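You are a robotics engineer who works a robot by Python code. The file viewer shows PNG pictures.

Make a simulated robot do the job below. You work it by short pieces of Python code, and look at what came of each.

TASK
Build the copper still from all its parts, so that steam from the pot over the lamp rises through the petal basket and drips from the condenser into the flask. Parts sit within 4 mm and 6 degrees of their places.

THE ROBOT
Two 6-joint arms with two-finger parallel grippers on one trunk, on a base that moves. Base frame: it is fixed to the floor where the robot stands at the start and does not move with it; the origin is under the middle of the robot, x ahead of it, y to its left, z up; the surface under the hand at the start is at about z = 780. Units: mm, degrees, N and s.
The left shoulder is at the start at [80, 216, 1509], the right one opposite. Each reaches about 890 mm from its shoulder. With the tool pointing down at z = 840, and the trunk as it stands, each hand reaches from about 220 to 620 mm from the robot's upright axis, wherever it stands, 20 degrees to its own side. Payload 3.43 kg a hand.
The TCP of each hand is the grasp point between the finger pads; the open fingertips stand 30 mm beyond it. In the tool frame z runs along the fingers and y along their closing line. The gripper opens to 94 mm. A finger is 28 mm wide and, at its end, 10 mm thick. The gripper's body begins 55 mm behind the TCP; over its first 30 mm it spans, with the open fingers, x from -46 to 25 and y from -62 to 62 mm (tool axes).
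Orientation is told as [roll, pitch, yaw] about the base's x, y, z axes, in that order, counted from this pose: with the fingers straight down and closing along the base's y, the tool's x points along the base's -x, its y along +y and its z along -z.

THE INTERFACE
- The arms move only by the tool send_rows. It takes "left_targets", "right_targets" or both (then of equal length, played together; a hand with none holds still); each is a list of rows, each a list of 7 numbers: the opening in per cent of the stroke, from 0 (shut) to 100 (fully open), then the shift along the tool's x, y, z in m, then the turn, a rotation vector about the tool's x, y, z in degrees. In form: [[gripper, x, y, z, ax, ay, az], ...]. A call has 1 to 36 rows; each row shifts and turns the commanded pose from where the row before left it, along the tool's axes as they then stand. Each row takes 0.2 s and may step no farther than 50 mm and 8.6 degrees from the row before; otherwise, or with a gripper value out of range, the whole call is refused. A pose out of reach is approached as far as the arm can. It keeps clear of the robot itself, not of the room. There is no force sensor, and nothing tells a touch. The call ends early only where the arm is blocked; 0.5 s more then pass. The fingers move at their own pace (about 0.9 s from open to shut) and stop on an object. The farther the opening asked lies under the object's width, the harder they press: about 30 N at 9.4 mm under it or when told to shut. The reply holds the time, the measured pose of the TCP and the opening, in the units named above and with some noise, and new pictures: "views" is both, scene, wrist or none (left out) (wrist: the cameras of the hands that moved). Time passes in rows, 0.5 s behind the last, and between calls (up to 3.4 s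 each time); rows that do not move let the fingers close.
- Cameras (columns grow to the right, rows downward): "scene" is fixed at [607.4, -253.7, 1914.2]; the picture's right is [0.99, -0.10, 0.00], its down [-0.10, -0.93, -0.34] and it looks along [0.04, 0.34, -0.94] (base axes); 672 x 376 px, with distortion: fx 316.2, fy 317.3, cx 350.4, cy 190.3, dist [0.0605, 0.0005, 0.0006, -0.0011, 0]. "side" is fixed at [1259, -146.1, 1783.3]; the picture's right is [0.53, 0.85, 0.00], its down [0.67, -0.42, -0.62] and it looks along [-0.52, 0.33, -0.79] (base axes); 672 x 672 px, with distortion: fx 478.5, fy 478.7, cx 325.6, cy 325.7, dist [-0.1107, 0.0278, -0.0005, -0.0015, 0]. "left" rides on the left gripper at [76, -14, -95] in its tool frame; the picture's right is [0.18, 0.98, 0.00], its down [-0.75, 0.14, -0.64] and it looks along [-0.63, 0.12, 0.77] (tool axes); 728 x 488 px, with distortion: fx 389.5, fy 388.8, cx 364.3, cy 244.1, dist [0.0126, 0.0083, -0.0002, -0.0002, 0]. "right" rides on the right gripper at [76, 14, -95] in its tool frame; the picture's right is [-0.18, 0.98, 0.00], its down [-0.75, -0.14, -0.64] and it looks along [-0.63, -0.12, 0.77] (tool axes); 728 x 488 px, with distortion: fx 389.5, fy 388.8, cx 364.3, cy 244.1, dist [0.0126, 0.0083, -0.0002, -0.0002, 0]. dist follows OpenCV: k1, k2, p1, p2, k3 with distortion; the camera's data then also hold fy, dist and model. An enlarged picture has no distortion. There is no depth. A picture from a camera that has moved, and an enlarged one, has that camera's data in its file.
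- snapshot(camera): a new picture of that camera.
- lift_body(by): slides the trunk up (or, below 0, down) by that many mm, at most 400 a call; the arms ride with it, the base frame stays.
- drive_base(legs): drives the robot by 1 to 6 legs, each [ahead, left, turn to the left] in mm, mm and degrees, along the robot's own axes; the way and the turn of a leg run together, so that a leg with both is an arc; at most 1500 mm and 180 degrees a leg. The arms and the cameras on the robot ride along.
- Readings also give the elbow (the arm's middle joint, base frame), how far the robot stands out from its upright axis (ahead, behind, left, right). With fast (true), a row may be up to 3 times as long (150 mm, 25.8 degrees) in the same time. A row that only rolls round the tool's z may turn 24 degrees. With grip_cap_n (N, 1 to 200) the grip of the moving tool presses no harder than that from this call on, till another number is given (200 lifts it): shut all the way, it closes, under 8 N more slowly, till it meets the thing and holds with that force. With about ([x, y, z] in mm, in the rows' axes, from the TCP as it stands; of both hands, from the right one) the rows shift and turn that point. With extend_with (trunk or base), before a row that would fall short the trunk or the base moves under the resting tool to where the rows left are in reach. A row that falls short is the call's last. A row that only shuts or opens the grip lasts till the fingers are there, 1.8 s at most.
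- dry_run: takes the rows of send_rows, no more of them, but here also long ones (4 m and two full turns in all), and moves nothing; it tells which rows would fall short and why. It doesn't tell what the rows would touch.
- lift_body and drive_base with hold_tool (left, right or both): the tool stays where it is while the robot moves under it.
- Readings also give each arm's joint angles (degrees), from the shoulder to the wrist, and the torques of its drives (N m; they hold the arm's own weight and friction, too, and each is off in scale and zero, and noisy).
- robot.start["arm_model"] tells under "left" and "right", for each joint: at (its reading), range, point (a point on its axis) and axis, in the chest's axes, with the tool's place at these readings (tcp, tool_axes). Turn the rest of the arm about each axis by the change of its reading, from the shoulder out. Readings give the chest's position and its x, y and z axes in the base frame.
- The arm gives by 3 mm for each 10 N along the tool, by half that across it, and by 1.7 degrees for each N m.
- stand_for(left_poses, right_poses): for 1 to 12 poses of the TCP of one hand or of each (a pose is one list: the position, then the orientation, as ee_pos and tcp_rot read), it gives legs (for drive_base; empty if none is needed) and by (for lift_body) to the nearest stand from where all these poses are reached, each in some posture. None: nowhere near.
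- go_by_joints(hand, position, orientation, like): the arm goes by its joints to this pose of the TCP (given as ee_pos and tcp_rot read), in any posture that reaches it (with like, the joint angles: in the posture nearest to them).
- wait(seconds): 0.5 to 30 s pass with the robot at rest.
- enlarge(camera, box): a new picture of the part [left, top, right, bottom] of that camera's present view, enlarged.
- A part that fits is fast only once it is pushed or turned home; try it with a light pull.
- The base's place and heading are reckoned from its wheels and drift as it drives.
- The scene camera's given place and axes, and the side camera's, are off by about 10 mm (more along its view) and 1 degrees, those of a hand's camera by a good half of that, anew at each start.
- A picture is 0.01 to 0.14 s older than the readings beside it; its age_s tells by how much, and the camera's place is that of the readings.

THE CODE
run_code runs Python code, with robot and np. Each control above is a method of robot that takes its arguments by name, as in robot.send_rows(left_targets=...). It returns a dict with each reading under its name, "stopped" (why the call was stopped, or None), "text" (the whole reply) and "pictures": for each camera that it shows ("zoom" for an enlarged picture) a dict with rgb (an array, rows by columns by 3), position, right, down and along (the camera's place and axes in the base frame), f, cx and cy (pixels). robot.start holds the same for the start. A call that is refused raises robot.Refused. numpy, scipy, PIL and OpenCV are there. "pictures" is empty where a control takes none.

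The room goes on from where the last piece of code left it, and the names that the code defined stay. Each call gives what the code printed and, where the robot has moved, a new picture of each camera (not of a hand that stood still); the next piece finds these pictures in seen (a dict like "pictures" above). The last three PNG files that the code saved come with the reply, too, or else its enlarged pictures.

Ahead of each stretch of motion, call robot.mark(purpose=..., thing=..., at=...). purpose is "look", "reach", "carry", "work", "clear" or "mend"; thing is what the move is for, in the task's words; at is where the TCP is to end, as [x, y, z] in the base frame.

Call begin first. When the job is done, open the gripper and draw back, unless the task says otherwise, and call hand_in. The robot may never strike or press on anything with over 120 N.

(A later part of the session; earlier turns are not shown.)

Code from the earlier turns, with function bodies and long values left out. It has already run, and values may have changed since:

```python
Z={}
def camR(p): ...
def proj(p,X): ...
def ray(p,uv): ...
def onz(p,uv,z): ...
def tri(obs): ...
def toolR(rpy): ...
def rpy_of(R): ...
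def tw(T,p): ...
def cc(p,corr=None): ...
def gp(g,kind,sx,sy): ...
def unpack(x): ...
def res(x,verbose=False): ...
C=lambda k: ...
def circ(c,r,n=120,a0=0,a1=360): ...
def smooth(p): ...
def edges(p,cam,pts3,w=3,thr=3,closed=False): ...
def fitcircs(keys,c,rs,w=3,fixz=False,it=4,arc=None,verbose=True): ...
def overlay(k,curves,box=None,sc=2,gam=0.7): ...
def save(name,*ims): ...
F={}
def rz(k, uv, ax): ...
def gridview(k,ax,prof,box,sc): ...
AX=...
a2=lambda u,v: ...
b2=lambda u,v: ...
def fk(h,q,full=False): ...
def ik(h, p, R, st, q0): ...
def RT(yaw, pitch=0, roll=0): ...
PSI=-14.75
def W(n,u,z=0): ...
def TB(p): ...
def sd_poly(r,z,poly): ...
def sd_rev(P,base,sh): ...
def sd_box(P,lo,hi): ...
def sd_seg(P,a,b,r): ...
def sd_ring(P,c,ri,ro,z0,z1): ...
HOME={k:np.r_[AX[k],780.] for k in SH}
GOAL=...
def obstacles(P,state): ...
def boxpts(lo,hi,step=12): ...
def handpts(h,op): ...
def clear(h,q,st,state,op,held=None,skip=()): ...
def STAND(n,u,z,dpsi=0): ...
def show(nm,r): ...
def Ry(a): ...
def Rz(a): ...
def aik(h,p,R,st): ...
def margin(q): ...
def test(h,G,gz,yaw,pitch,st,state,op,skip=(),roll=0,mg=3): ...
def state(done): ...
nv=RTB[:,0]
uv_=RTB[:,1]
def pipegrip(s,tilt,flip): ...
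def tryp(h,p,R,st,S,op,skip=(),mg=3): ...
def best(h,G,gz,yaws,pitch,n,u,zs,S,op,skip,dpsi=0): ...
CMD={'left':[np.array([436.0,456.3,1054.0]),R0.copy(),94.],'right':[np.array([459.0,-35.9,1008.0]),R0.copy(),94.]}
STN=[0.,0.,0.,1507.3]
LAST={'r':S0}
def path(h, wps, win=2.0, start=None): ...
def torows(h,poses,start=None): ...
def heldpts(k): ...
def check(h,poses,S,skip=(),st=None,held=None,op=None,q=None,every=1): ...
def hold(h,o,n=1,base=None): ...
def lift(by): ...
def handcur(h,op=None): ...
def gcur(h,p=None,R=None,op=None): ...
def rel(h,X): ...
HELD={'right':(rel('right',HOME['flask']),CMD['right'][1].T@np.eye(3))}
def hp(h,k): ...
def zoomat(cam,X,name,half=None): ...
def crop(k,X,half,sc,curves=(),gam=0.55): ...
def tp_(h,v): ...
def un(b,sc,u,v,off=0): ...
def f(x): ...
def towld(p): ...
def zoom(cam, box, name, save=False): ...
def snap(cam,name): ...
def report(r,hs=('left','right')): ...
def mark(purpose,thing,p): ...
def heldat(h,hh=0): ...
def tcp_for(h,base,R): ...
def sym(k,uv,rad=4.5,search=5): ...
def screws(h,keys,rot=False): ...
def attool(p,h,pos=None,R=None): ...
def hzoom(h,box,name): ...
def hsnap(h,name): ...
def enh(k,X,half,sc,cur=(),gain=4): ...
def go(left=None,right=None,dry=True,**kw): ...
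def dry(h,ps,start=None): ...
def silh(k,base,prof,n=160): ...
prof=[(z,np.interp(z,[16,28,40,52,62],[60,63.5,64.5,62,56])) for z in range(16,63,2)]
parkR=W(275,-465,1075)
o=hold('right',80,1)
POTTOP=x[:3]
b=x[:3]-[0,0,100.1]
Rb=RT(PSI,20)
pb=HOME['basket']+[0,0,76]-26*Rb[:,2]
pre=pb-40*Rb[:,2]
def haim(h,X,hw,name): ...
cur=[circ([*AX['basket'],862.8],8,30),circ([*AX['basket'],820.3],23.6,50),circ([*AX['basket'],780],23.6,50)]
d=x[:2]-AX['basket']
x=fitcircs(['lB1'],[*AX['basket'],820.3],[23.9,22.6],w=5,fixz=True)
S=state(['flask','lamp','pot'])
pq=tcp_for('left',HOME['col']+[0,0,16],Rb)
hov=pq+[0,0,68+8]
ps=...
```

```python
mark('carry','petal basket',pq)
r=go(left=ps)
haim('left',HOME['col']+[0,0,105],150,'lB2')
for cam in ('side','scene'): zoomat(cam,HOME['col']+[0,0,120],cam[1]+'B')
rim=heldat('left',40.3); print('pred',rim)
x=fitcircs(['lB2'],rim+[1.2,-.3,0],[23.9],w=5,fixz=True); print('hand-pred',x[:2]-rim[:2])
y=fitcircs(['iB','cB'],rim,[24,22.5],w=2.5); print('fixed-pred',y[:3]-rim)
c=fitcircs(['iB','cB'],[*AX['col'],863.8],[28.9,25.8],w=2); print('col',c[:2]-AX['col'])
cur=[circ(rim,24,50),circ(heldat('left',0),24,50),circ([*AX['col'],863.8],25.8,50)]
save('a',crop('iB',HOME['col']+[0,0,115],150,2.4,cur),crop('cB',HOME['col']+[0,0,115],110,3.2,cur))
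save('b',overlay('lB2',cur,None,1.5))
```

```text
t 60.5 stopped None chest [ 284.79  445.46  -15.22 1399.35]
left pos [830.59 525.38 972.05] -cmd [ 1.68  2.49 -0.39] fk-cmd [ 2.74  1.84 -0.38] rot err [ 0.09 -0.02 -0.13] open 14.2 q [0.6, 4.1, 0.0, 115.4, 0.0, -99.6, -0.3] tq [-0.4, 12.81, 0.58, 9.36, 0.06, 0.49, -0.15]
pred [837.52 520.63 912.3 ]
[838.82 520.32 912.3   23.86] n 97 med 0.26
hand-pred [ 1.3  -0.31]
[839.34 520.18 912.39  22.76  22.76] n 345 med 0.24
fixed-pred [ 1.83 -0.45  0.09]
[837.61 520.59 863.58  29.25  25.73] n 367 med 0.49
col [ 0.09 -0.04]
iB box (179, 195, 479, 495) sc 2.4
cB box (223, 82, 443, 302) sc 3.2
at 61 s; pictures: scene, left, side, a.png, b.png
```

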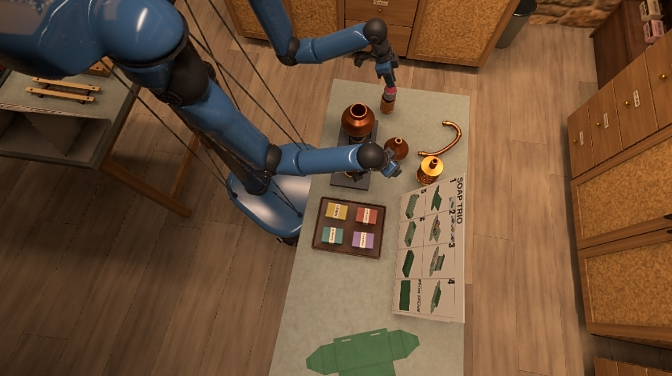

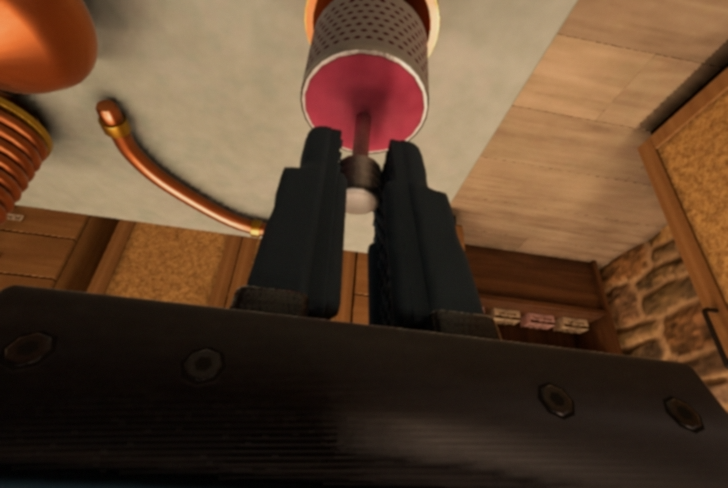

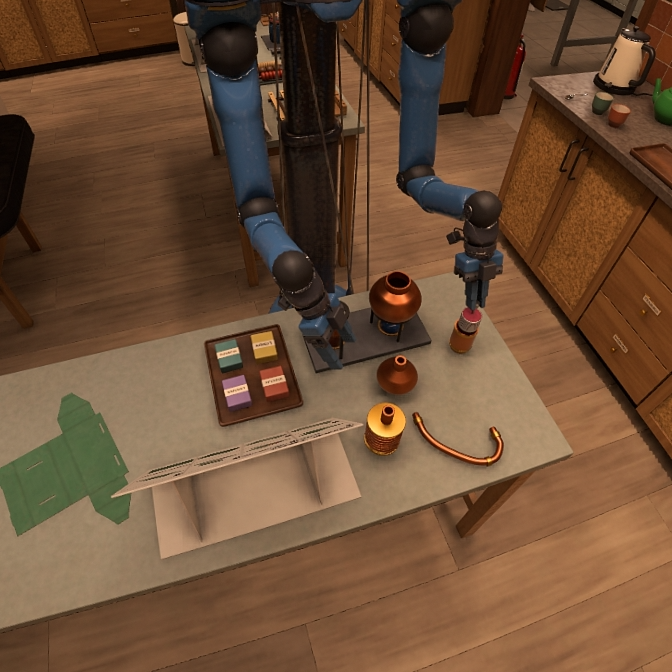

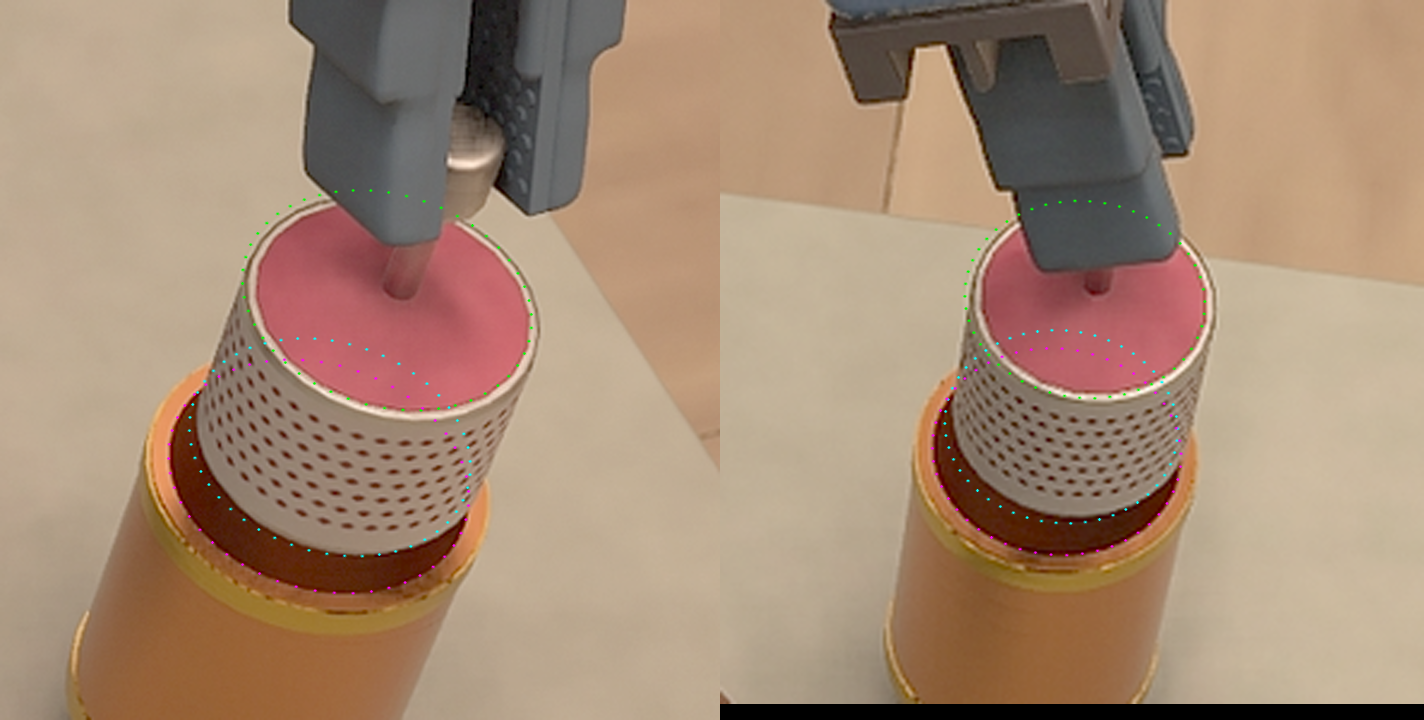

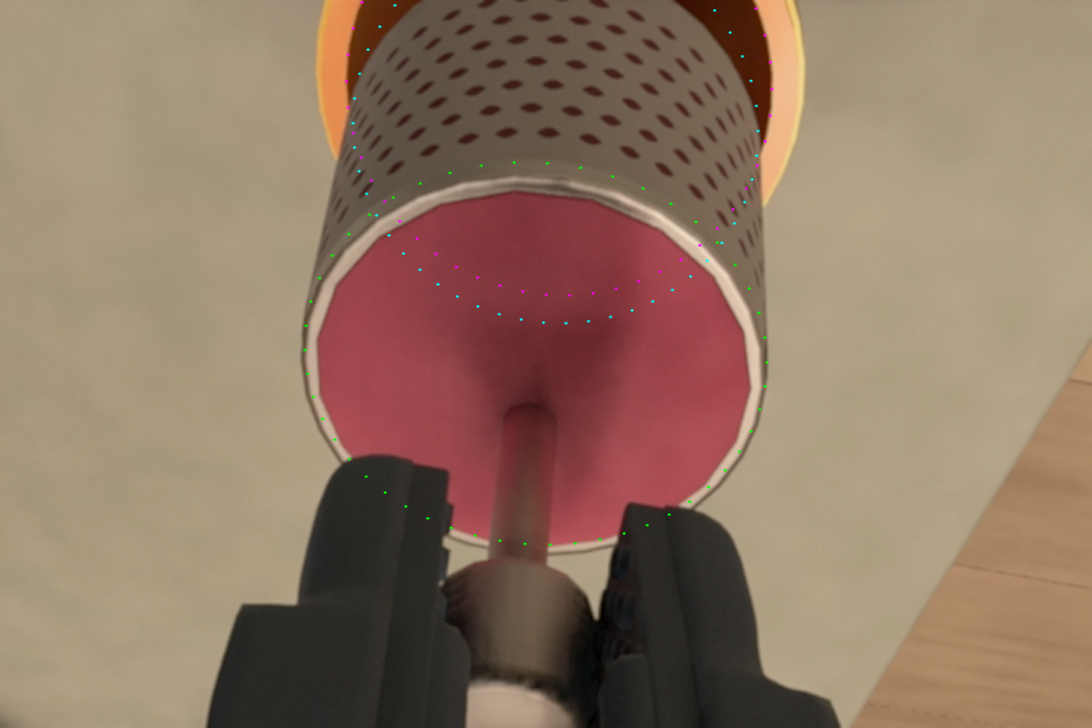

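```python
HELD['left']=(rel('left',heldat('left',0)+[1.6,-0.4,0]),HELD['left'][1])
pq=tcp_for('left',HOME['col']+[0,0,15.3],Rb)
mark('carry','petal basket',pq)
r=go(left=path('left',[(pq+[0,0,73],None,None,4),(pq+[0,0,62],None,None,7),(pq+[0,0,8],None,None,14),(pq,None,None,5)],win=1))
haim('left',HOME['col']+[0,0,84],150,'lB3')
for cam in ('side','scene'): zoomat(cam,HOME['col']+[0,0,90],cam[1]+'B')
c=fitcircs(['iB','cB'],[*AX['col'],863.8],[28.9,25.8],w=2); print('col',c[:2]-AX['col'])
cur=[circ(heldat('left',82.7),7.5,30),circ([*AX['col'],863.8],25.8,50)]
save('a',crop('iB',HOME['col']+[0,0,75],150,2.4,cur),overlay('lB3',cur,None,1))
A=Z['lB1']; hzoom('left',[240,60,500,234],'_a')
print(Z['lB1']['cx'],Z['lB1']['cy'],Z['lB1']['f'])
hsnap('left','lB3f'); save('b',overlay('lB3f',[circ(heldat('left',82.7),7.5,30)],(300,100,430,240),5),overlay('lB1',[],(250,230,480,485),2.7))
```

```text
t 62.6 stopped None chest [ 284.69  445.56  -15.22 1399.35]
left pos [828.9  524.17 895.75] -cmd [1.58 0.88 0.01] fk-cmd [ 2.85  1.12 -0.04] rot err [ 0.09 -0.02 -0.13] open 14.2 q [0.5, 0.5, 0.0, 105.3, 0.0, -85.8, -0.3] tq [-0.65, 11.1, 0.7, 9.81, -0.01, 0.48, -0.1]
[837.48 520.78 863.4   29.17  25.77] n 367 med 0.26
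col [-0.03  0.15]
iB box (174, 207, 474, 507) sc 2.4
370.4 555.5 1089.5
at 63 s; pictures: scene, left, side, a.png, b.png
```

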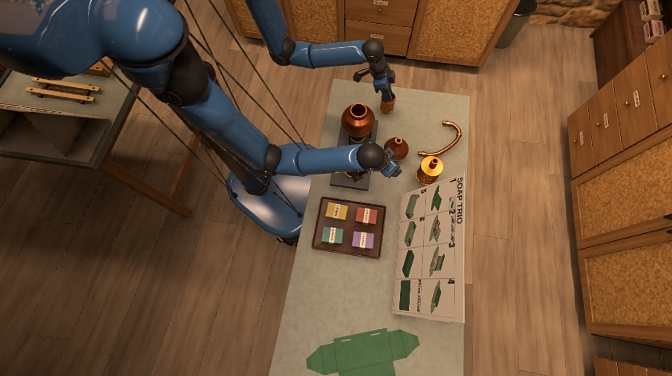

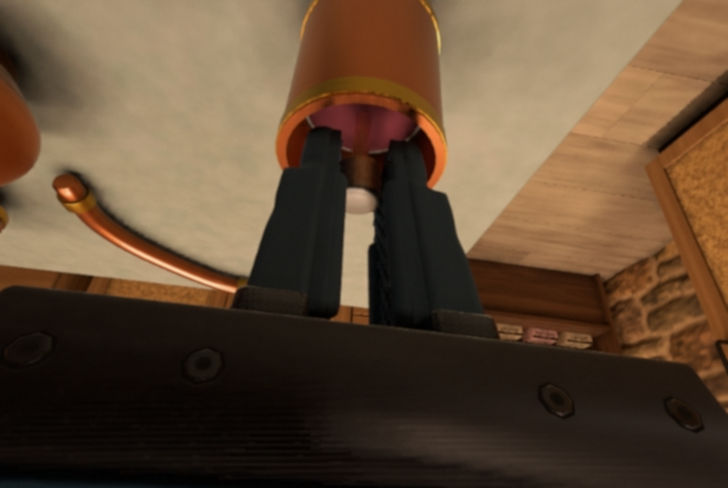

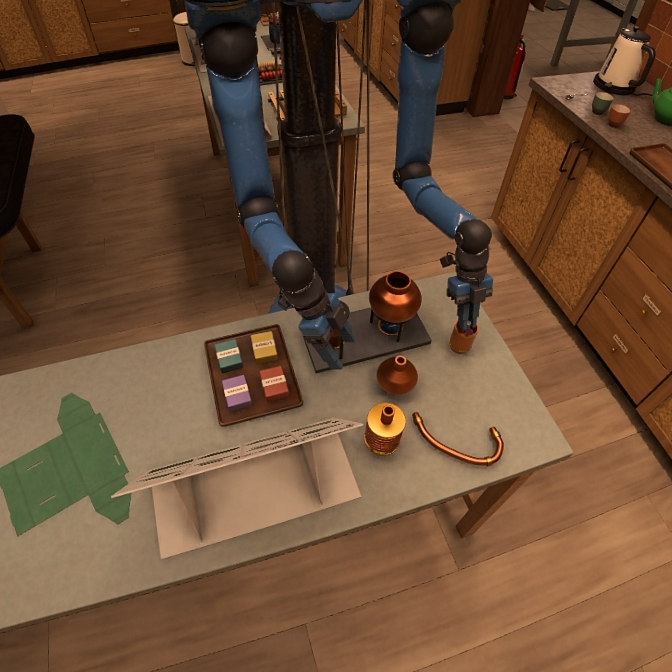

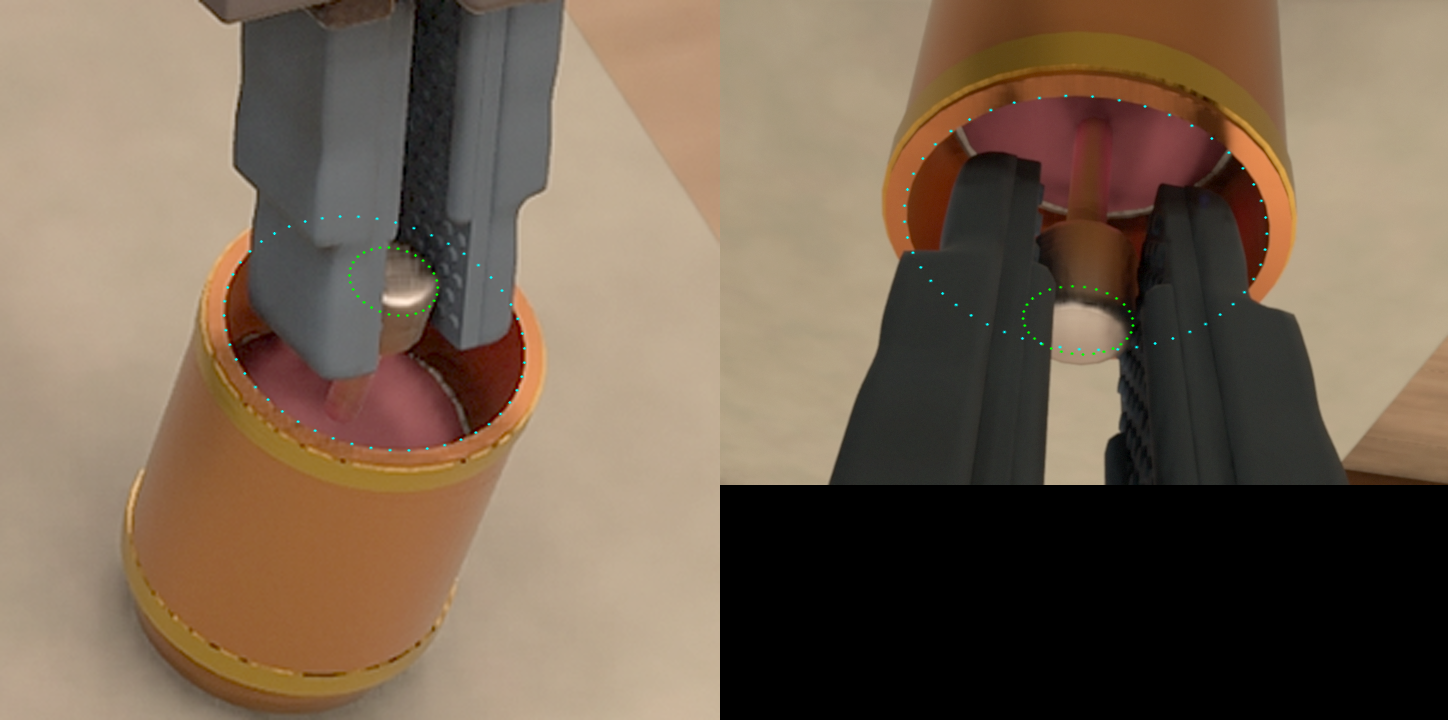

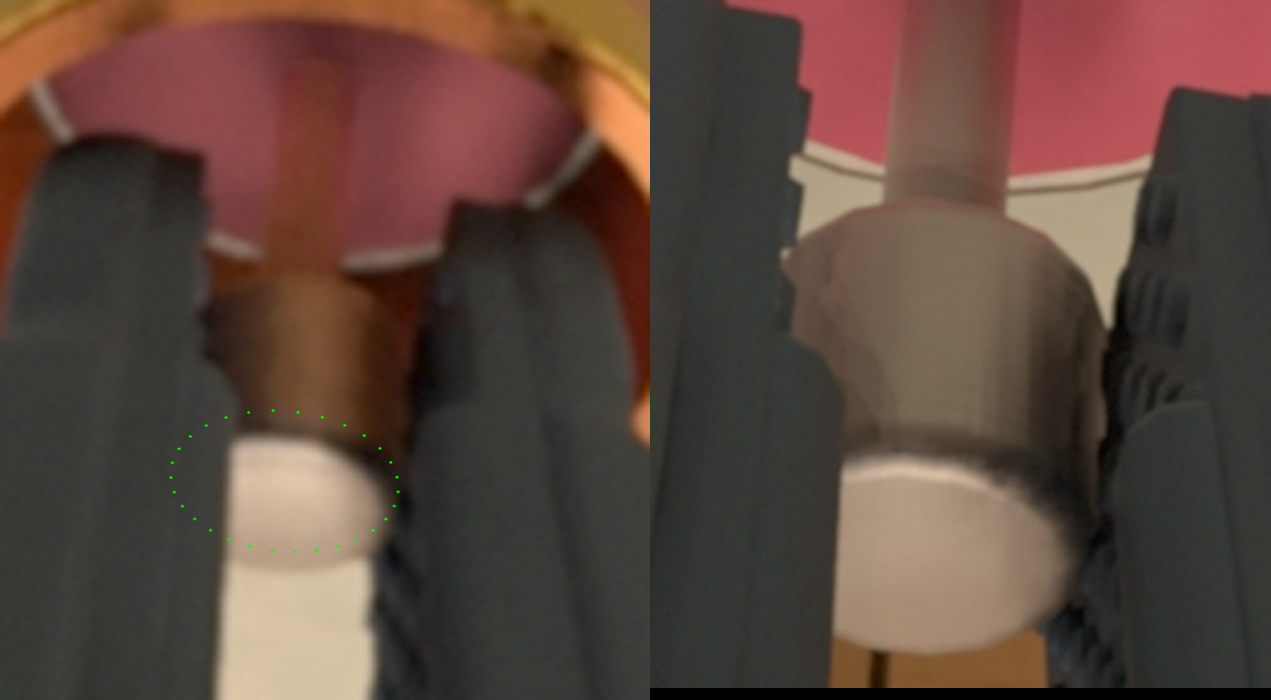

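```python
pc=HOME['col']+[0,0,58]-12*Rb[:,2]
up=pq+[0,0,13]-3*nv
mark('clear','petal basket',up)
o=hold('left',24,1)
r=go(left=o+path('left',[(up,None,26,10)],win=1,start=o[-1])+[[up,Rb,80]])
for cam in ('side','scene'): zoomat(cam,HOME['col']+[0,0,90],cam[1]+'B')
k=fitcircs(['iB'],[*AX['col'],878.7],[6.7],w=3,fixz=True)
cur=[circ([*AX['col'],878.7],7.5,30),circ([*AX['col'],863.8],25.8,50)]
save('a',crop('iB',HOME['col']+[0,0,85],170,2.1,cur))
print('opening',r['left_opening'])
assert r['left_opening']>76
mark('reach','column',pc)
ps=path('left',[(pc,None,78,15)])
r=go(left=ps+hold('left',0,1,ps[-1]))
haim('left',HOME['col']+[0,0,60],190,'lC1'); hsnap('left','lC1f')
for cam in ('side','scene'): zoomat(cam,HOME['col']+[0,0,70],cam[1]+'C')
c=fitcircs(['iC','cC'],[*AX['col'],863.8],[28.9,25.8],w=2); print('col',c[:2]-AX['col'])
save('b',crop('iC',HOME['col']+[0,0,70],170,2.1,cur),overlay('lC1',cur,None,1))
```

```text
t 64.8 stopped None chest [ 284.69  445.56  -15.22 1399.35]
left pos [826.3  525.16 908.75] -cmd [1.88 1.1  0.01] fk-cmd [ 2.63  1.97 -0.11] rot err [ 0.09 -0.02 -0.13] open 80.1 q [0.6, 0.4, 0.0, 107.8, 0.0, -88.3, -0.3] tq [-0.61, 11.56, 0.9, 9.39, -0.03, 0.48, -0.02]
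[836.57 521.71 878.7    7.17] n 117 med 0.26
iB box (160, 173, 500, 513) sc 2.1
opening 80.1
t 68.0 stopped None chest [ 284.99  445.56  -15.22 1399.35]
left pos [834.51 521.6  848.75] -cmd [ 0.97 -0.08 -0.53] fk-cmd [2.87 0.36 0.83] rot err [ 0.17  0.27 -0.23] open 62.3 q [0.4, 1.0, 0.0, 96.6, 0.0, -77.8, -0.1] tq [-0.82, 12.71, 0.97, 10.64, -0.07, 0.52, -0.03]
[837.23 520.32 864.34  29.31  25.88] n 372 med 0.43
col [-0.28 -0.31]
iC box (163, 165, 503, 505) sc 2.1
at 68 s; pictures: scene, left, side, a.png, b.png
```

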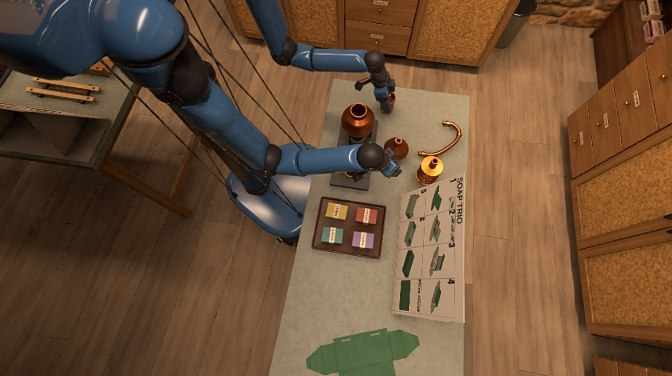

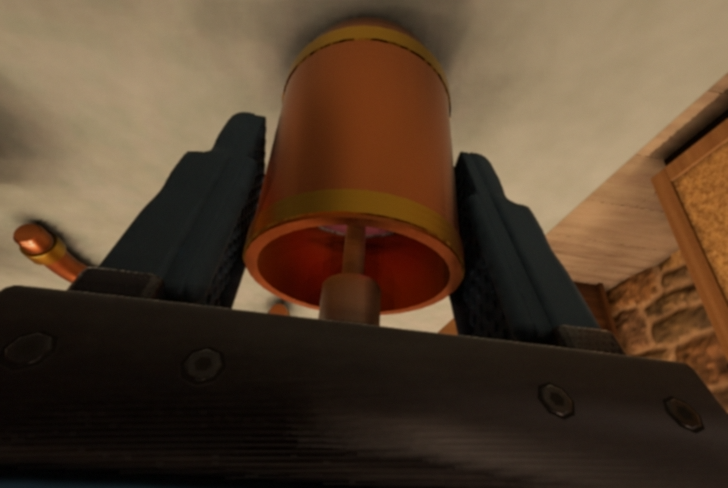

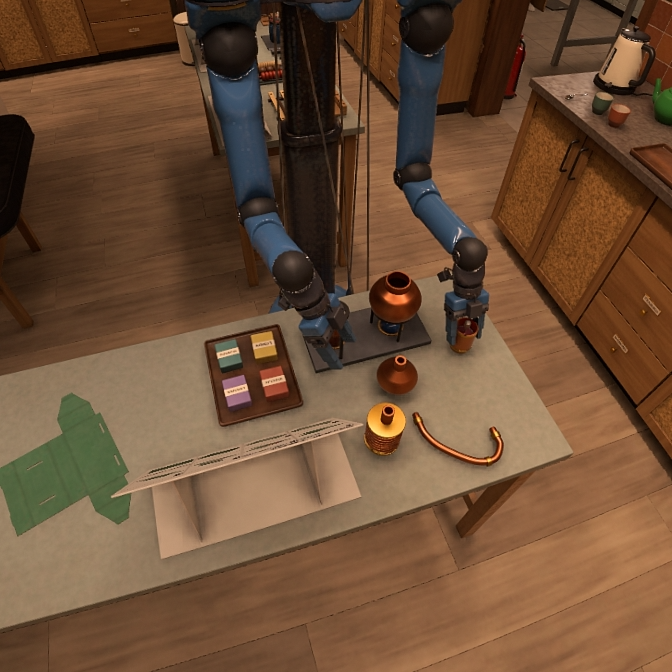

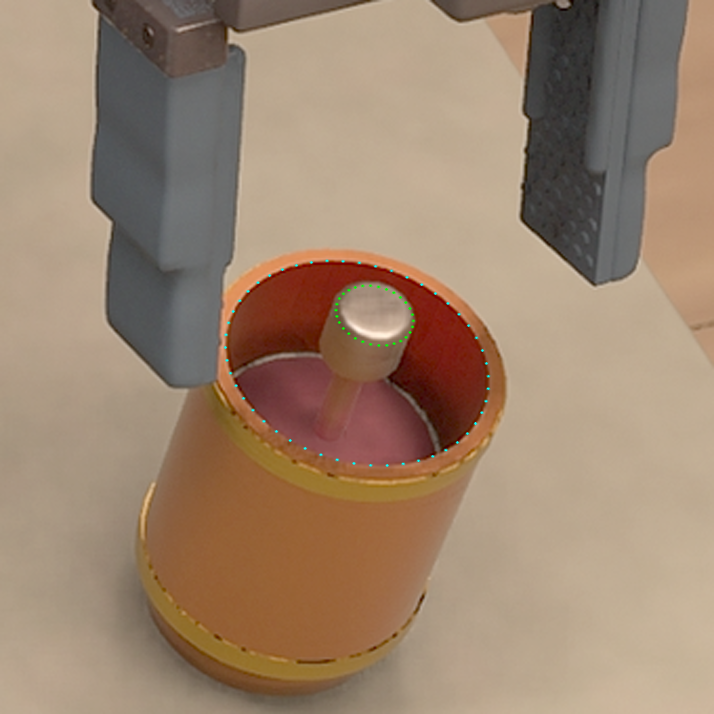

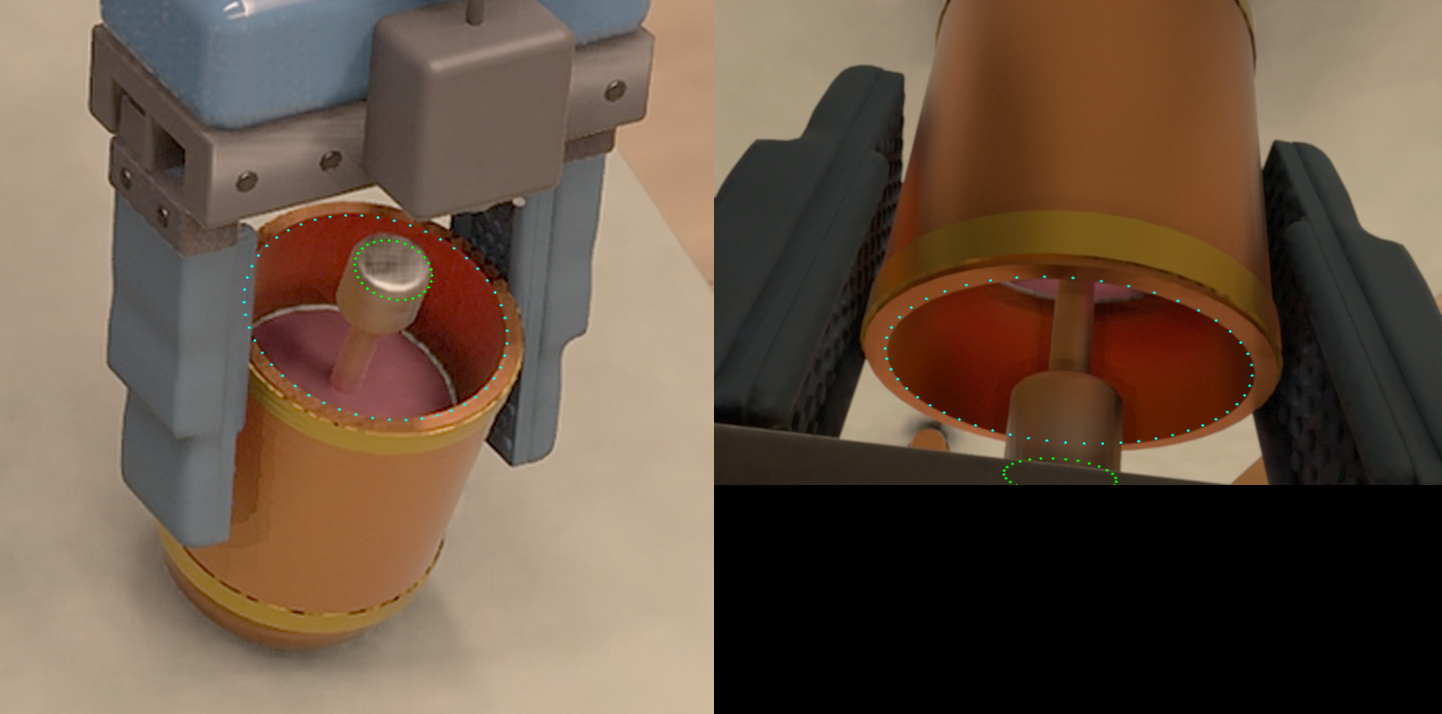

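```python
HELD['left']=(rel('left',HOME['col']),CMD['left'][1].T@np.eye(3))
GOAL['col']=POTTOP-[0,0,16]
pq=tcp_for('left',GOAL['col'],Rb)
mark('carry','column',pq)
r=lift(110)
hsnap('left','lC2f'); haim('left',heldat('left',30),200,'lC2')
for cam in ('side','scene'): zoomat(cam,heldat('left',50),cam[1]+'C')
c=fitcircs(['iC','cC'],heldat('left',83.8),[28.9,25.8],w=2); print('col-pred',c[:3]-heldat('left',83.8))
cur=[circ(heldat('left',83.8),25.8,50),circ(heldat('left',21),29.7,60),circ(heldat('left',15),29.7,60),circ(heldat('left',0),24,60)]
save('a',np.dstack([Z['lC1f']['rgb'][...,0],Z['lC2f']['rgb'][...,0],Z['lC2f']['rgb'][...,0]])[:340,150:560].repeat(2,0).repeat(2,1),overlay('lC2',cur,None,1))
save('b',crop('iC',heldat('left',50),150,2.4,cur),crop('cC',heldat('left',50),110,3.2,cur))
```

```text
t 69.9 stopped None chest [ 283.88  446.06  -15.22 1506.05]
left pos [835.61 523.1  960.45] -cmd [2.06 1.43 1.17] fk-cmd [ 1.81  1.65 -0.34] rot err [ 0.17  0.27 -0.23] open 62.3 q [0.5, 1.0, 0.0, 97.0, 0.0, -78.2, -0.2] tq [-0.74, 13.07, 0.87, 10.97, -0.02, 0.5, -0.04]
right pos [ 778.7   183.12 1076.95] -cmd [1.   1.05 1.95] fk-cmd [-0.28  1.52 -0.55] rot err [-0.16 -0.23 -0.21] open 65.4 q [-2.6, 10.1, 0.0, 104.7, 20.3, -94.6, -42.4] tq [-0.28, 12.36, -0.26, 5.36, 0.39, 0.31, 0.04]
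[837.77 520.35 973.94  28.91  25.86] n 372 med 0.26
col-pred [ 0.25 -0.28  0.14]
iC box (182, 190, 482, 490) sc 2.4
cC box (225, 77, 445, 297) sc 3.2
at 70 s; pictures: scene, right, left, side, a.png, b.png
```

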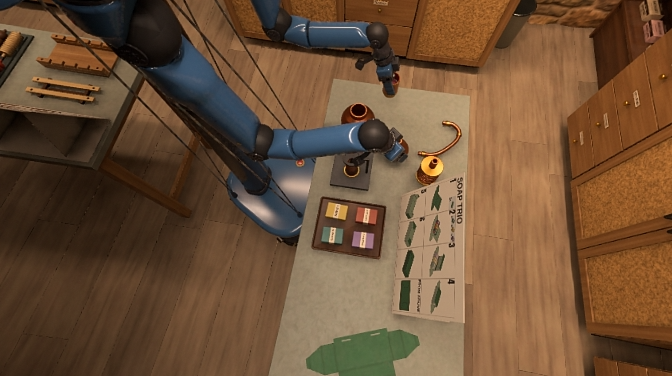

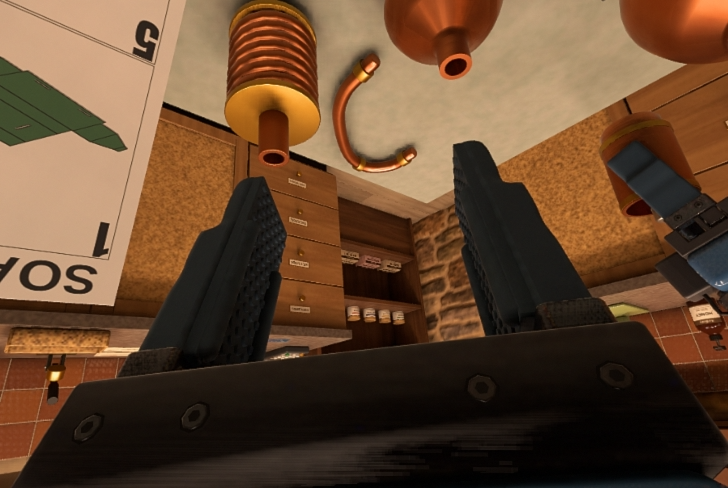

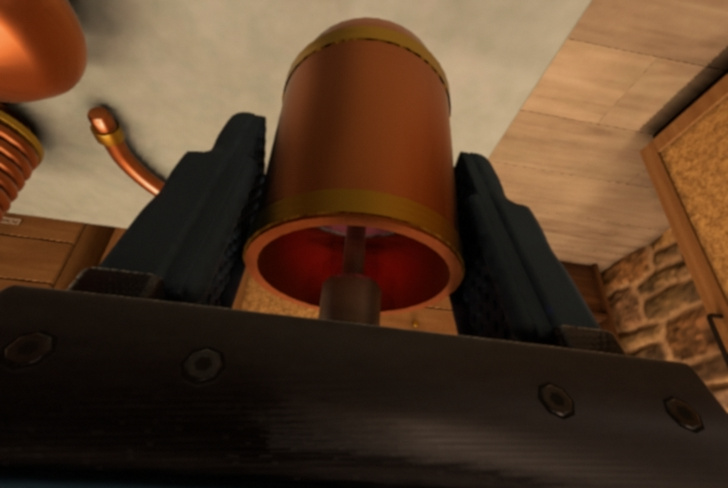

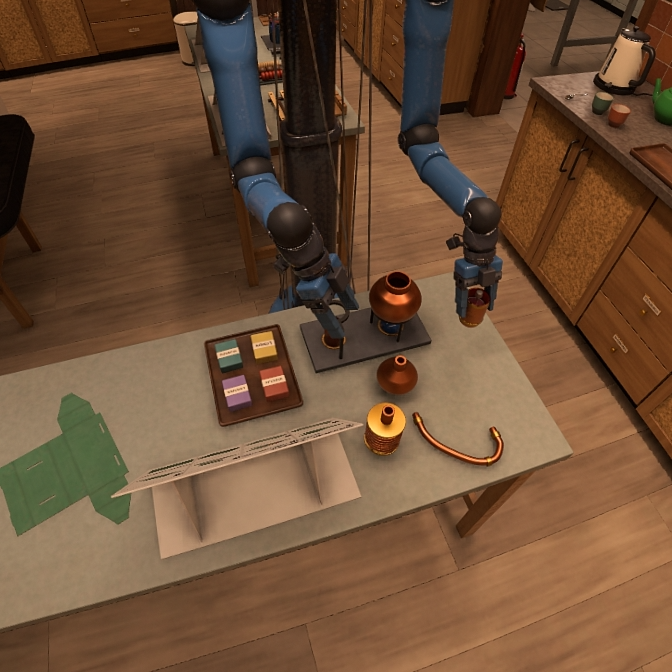

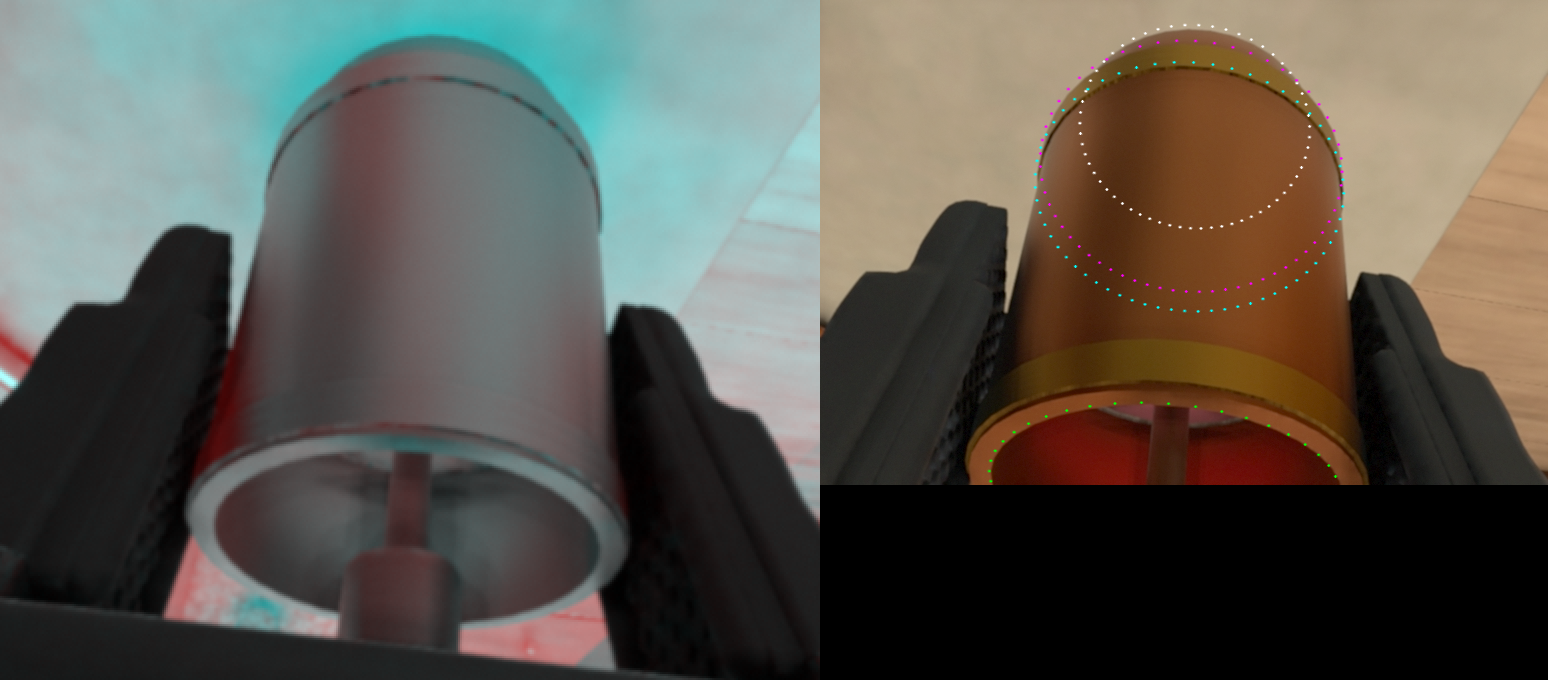

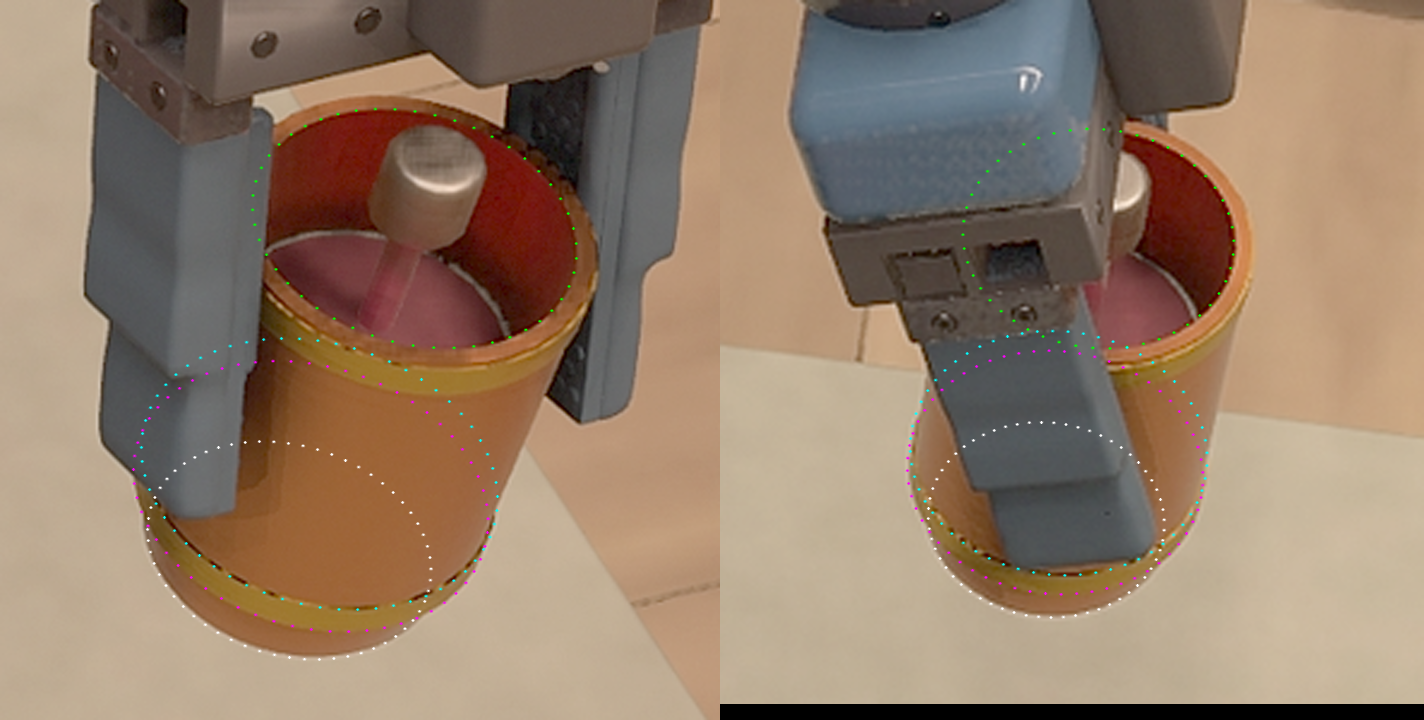

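```python
HELD['left']=(rel('left',heldat('left',0)+[0.25,-0.28,0.14]),HELD['left'][1])
S=state(['flask','lamp','pot']); S.pop('basket'); S.pop('col')
pq=tcp_for('left',POTTOP-[0,0,15],Rb); hov=pq+[0,0,15+6]
ps=path('left',[(hov+72*nv+110*uv_+[0,0,10],None,None,36),(hov+10*nv+15*uv_+[0,0,17],None,None,32),(hov,None,None,12)])
check('left',ps,S,held=hp('left','col'),op=62,every=2)
mark('carry','column',pq)
r=go(left=ps)
hsnap('left','lC3f'); haim('left',heldat('left',10),200,'lC3')
for cam in ('side','scene'): zoomat(cam,heldat('left',30),cam[1]+'C')
c=fitcircs(['iC','cC'],heldat('left',83.8),[28.9,25.8],w=4); print('col-pred',c[:3]-heldat('left',83.8))
cur=[circ(heldat('left',83.8),25.8,50),circ(heldat('left',15),29.7,60),circ(heldat('left',0),24,60),circ(POTTOP,25.8,60)]
save('a',np.dstack([Z['lC1f']['rgb'][...,0],Z['lC3f']['rgb'][...,0],Z['lC3f']['rgb'][...,0]])[:340,150:560].repeat(2,0).repeat(2,1),overlay('lC3',cur,None,1))
save('b',crop('iC',heldat('left',35),170,2.1,cur),crop('cC',heldat('left',35),130,2.7,cur))
```

```text
0 [ 240. -126.  967.] [0, 0, 99, 0, -80, 1] mg35 dq2 [(79.1, 'fing', 'pot'), (100.0, 'fing', 'bigring')] (85.9, 'pot')
2 [ 224. -150. 1021.] [-4, -1, 110, -2, -89, 5] mg26 dq6 [(79.2, 'fing', 'pot'), (118.1, 'fing', 'bigring')] (72.2, 'pot')
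4 [ 199. -187. 1059.] [-11, -2, 119, -4, -97, 11] mg18 dq4 [(67.5, 'fing', 'pot'), (141.4, 'fing', 'bigring')] (55.9, 'pot')
6 [ 166. -239. 1063.] [-22, -4, 122, -8, -99, 20] mg16 dq6 [(57.5, 'fing', 'pot'), (145.8, 'fing', 'bigring')] (21.4, 'pot')
8 [ 146. -270. 1056.] [-29, -6, 122, -10, -98, 27] mg17 dq2 [(50.2, 'fing', 'pot'), (137.7, 'fing', 'bigring')] (14.1, 'pot')
10 [ 141. -277. 1048.] [-31, -6, 121, -10, -97, 28] mg18 dq0 [(42.3, 'fing', 'pot'), (127.5, 'fing', 'smallring')] (6.1, 'pot')
t 72.5 stopped None chest [ 283.48  445.95  -15.22 1506.15]
left pos [ 698.32  399.42 1047.55] -cmd [ 2.39  1.03 -0.14] fk-cmd [ 1.24  1.94 -0.8 ] rot err [ 0.14  0.17 -0.03] open 62.3 q [-30.0, -6.0, 0.0, 120.5, -9.9, -97.3, 27.5] tq [-0.73, 9.02, 0.88, 9.99, -0.28, 0.53, -0.06]
[ 701.19  397.43 1062.75   29.01   25.75] n 389 med 0.47
col-pred [1.03 0.37 0.4 ]
iC box (164, 159, 504, 499) sc 2.1
cC box (204, 53, 464, 313) sc 2.7
at 73 s; pictures: scene, left, side, a.png, b.png
```

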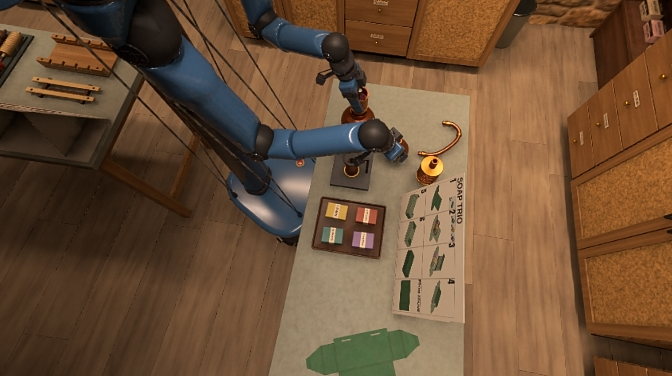

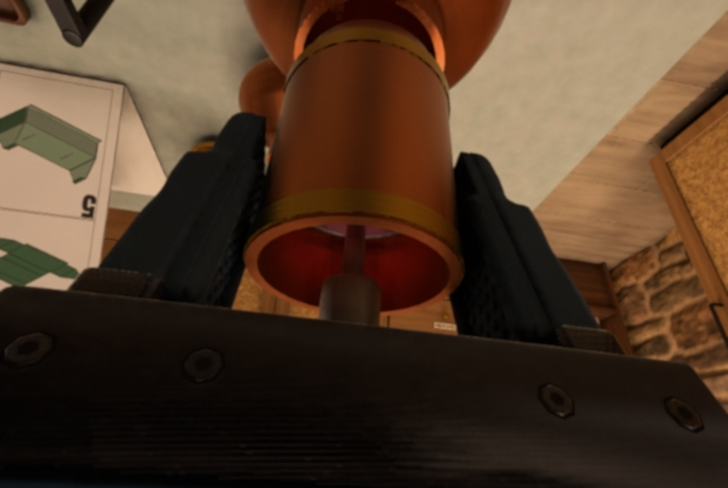

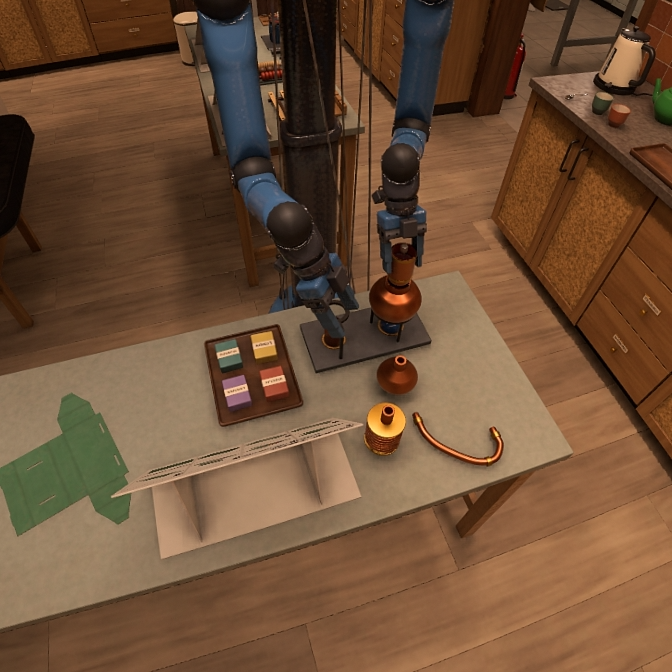

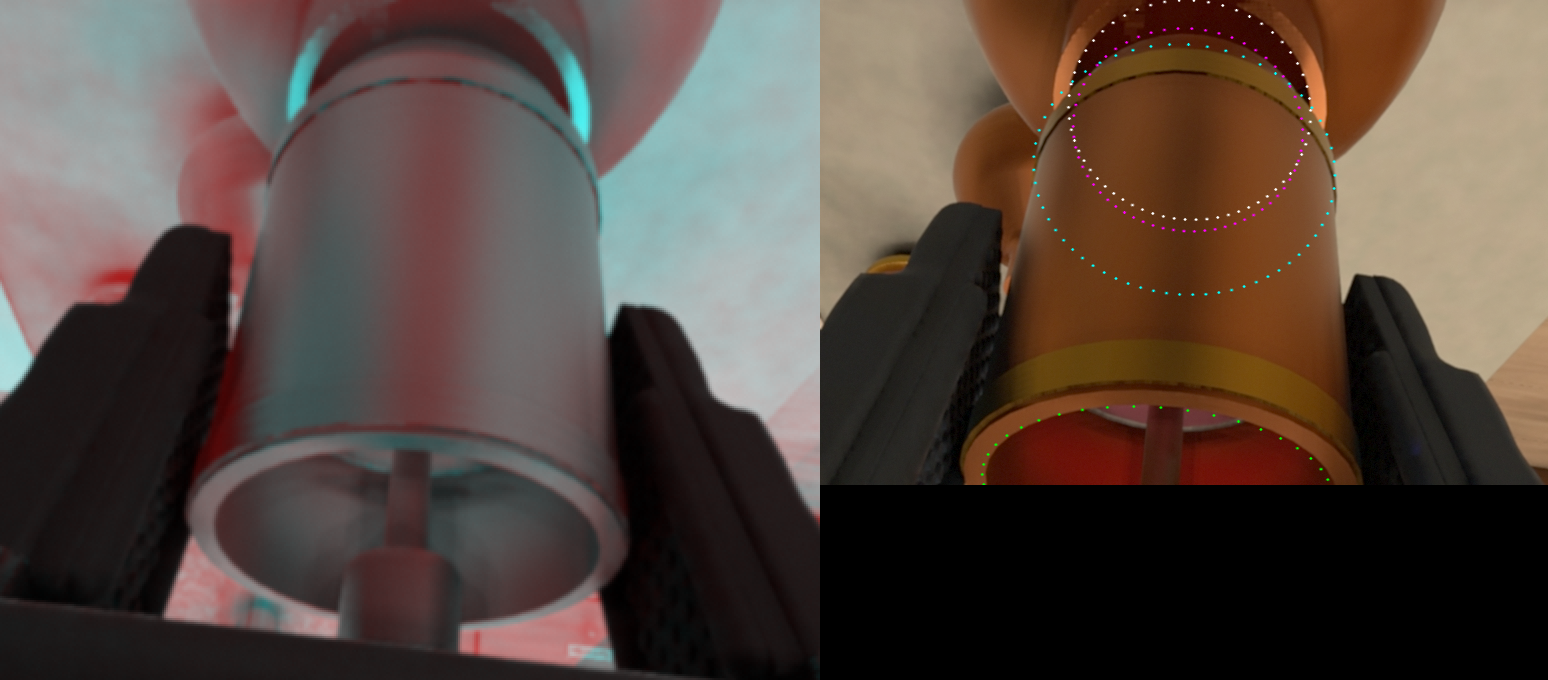

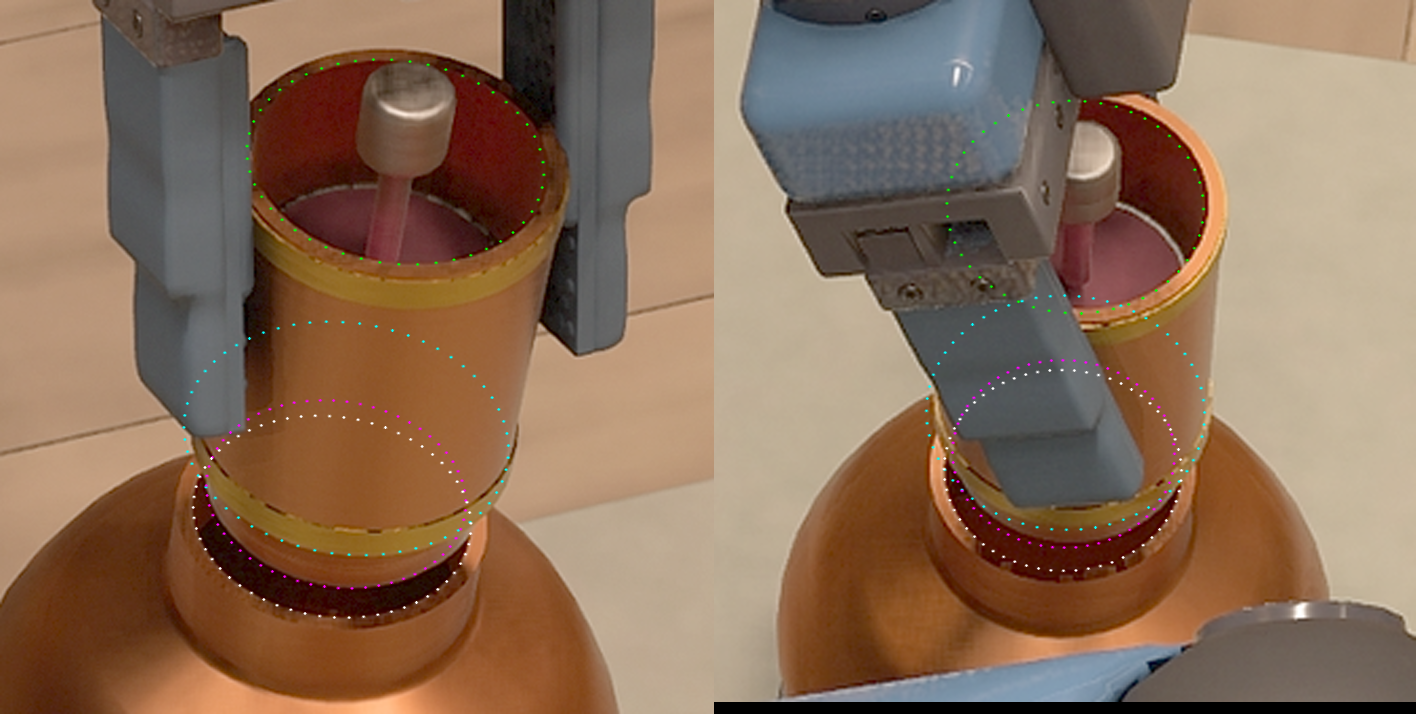

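```python
CMD['left'][0]=CMD['left'][0]+[1.0,0.4,0.4]
mark('carry','column',pq)
r=go(left=path('left',[(pq+[0,0,18],None,None,4),(pq+[0,0,10],None,None,4),(pq+[0,0,-2],None,None,4.5)],win=1))
hsnap('left','lC4f')
for cam in ('side','scene'): zoomat(cam,heldat('left',30),cam[1]+'C')
c=fitcircs(['iC','cC'],heldat('left',84.8),[28.9,25.8],w=4); print('col-pred',c[:3]-heldat('left',83.8))
cur=[circ(c[:3],25.8,50),circ(POTTOP,29,60)]
save('b',crop('iC',heldat('left',35),170,2.1,cur),crop('cC',heldat('left',35),130,2.7,cur))
```

```text
t 74.2 stopped None chest [ 282.59  445.15  -15.22 1506.55]
left pos [ 697.43  398.42 1027.15] -cmd [1.49 0.02 2.46] fk-cmd [ 0.85 -0.11  2.32] rot err [ 0.09 -0.02 -0.23] open 62.3 q [-30.2, -6.9, 0.0, 117.5, -10.0, -93.3, 28.4] tq [-0.72, 6.7, 0.82, 6.48, 0.49, 0.21, -0.09]
[ 699.98  396.54 1042.03   29.11   25.87] n 373 med 0.47
col-pred [-0.17 -0.53  2.68]
iC box (163, 159, 503, 499) sc 2.1
cC box (203, 51, 463, 311) sc 2.7
at 74 s; pictures: scene, left, side, b.png
```

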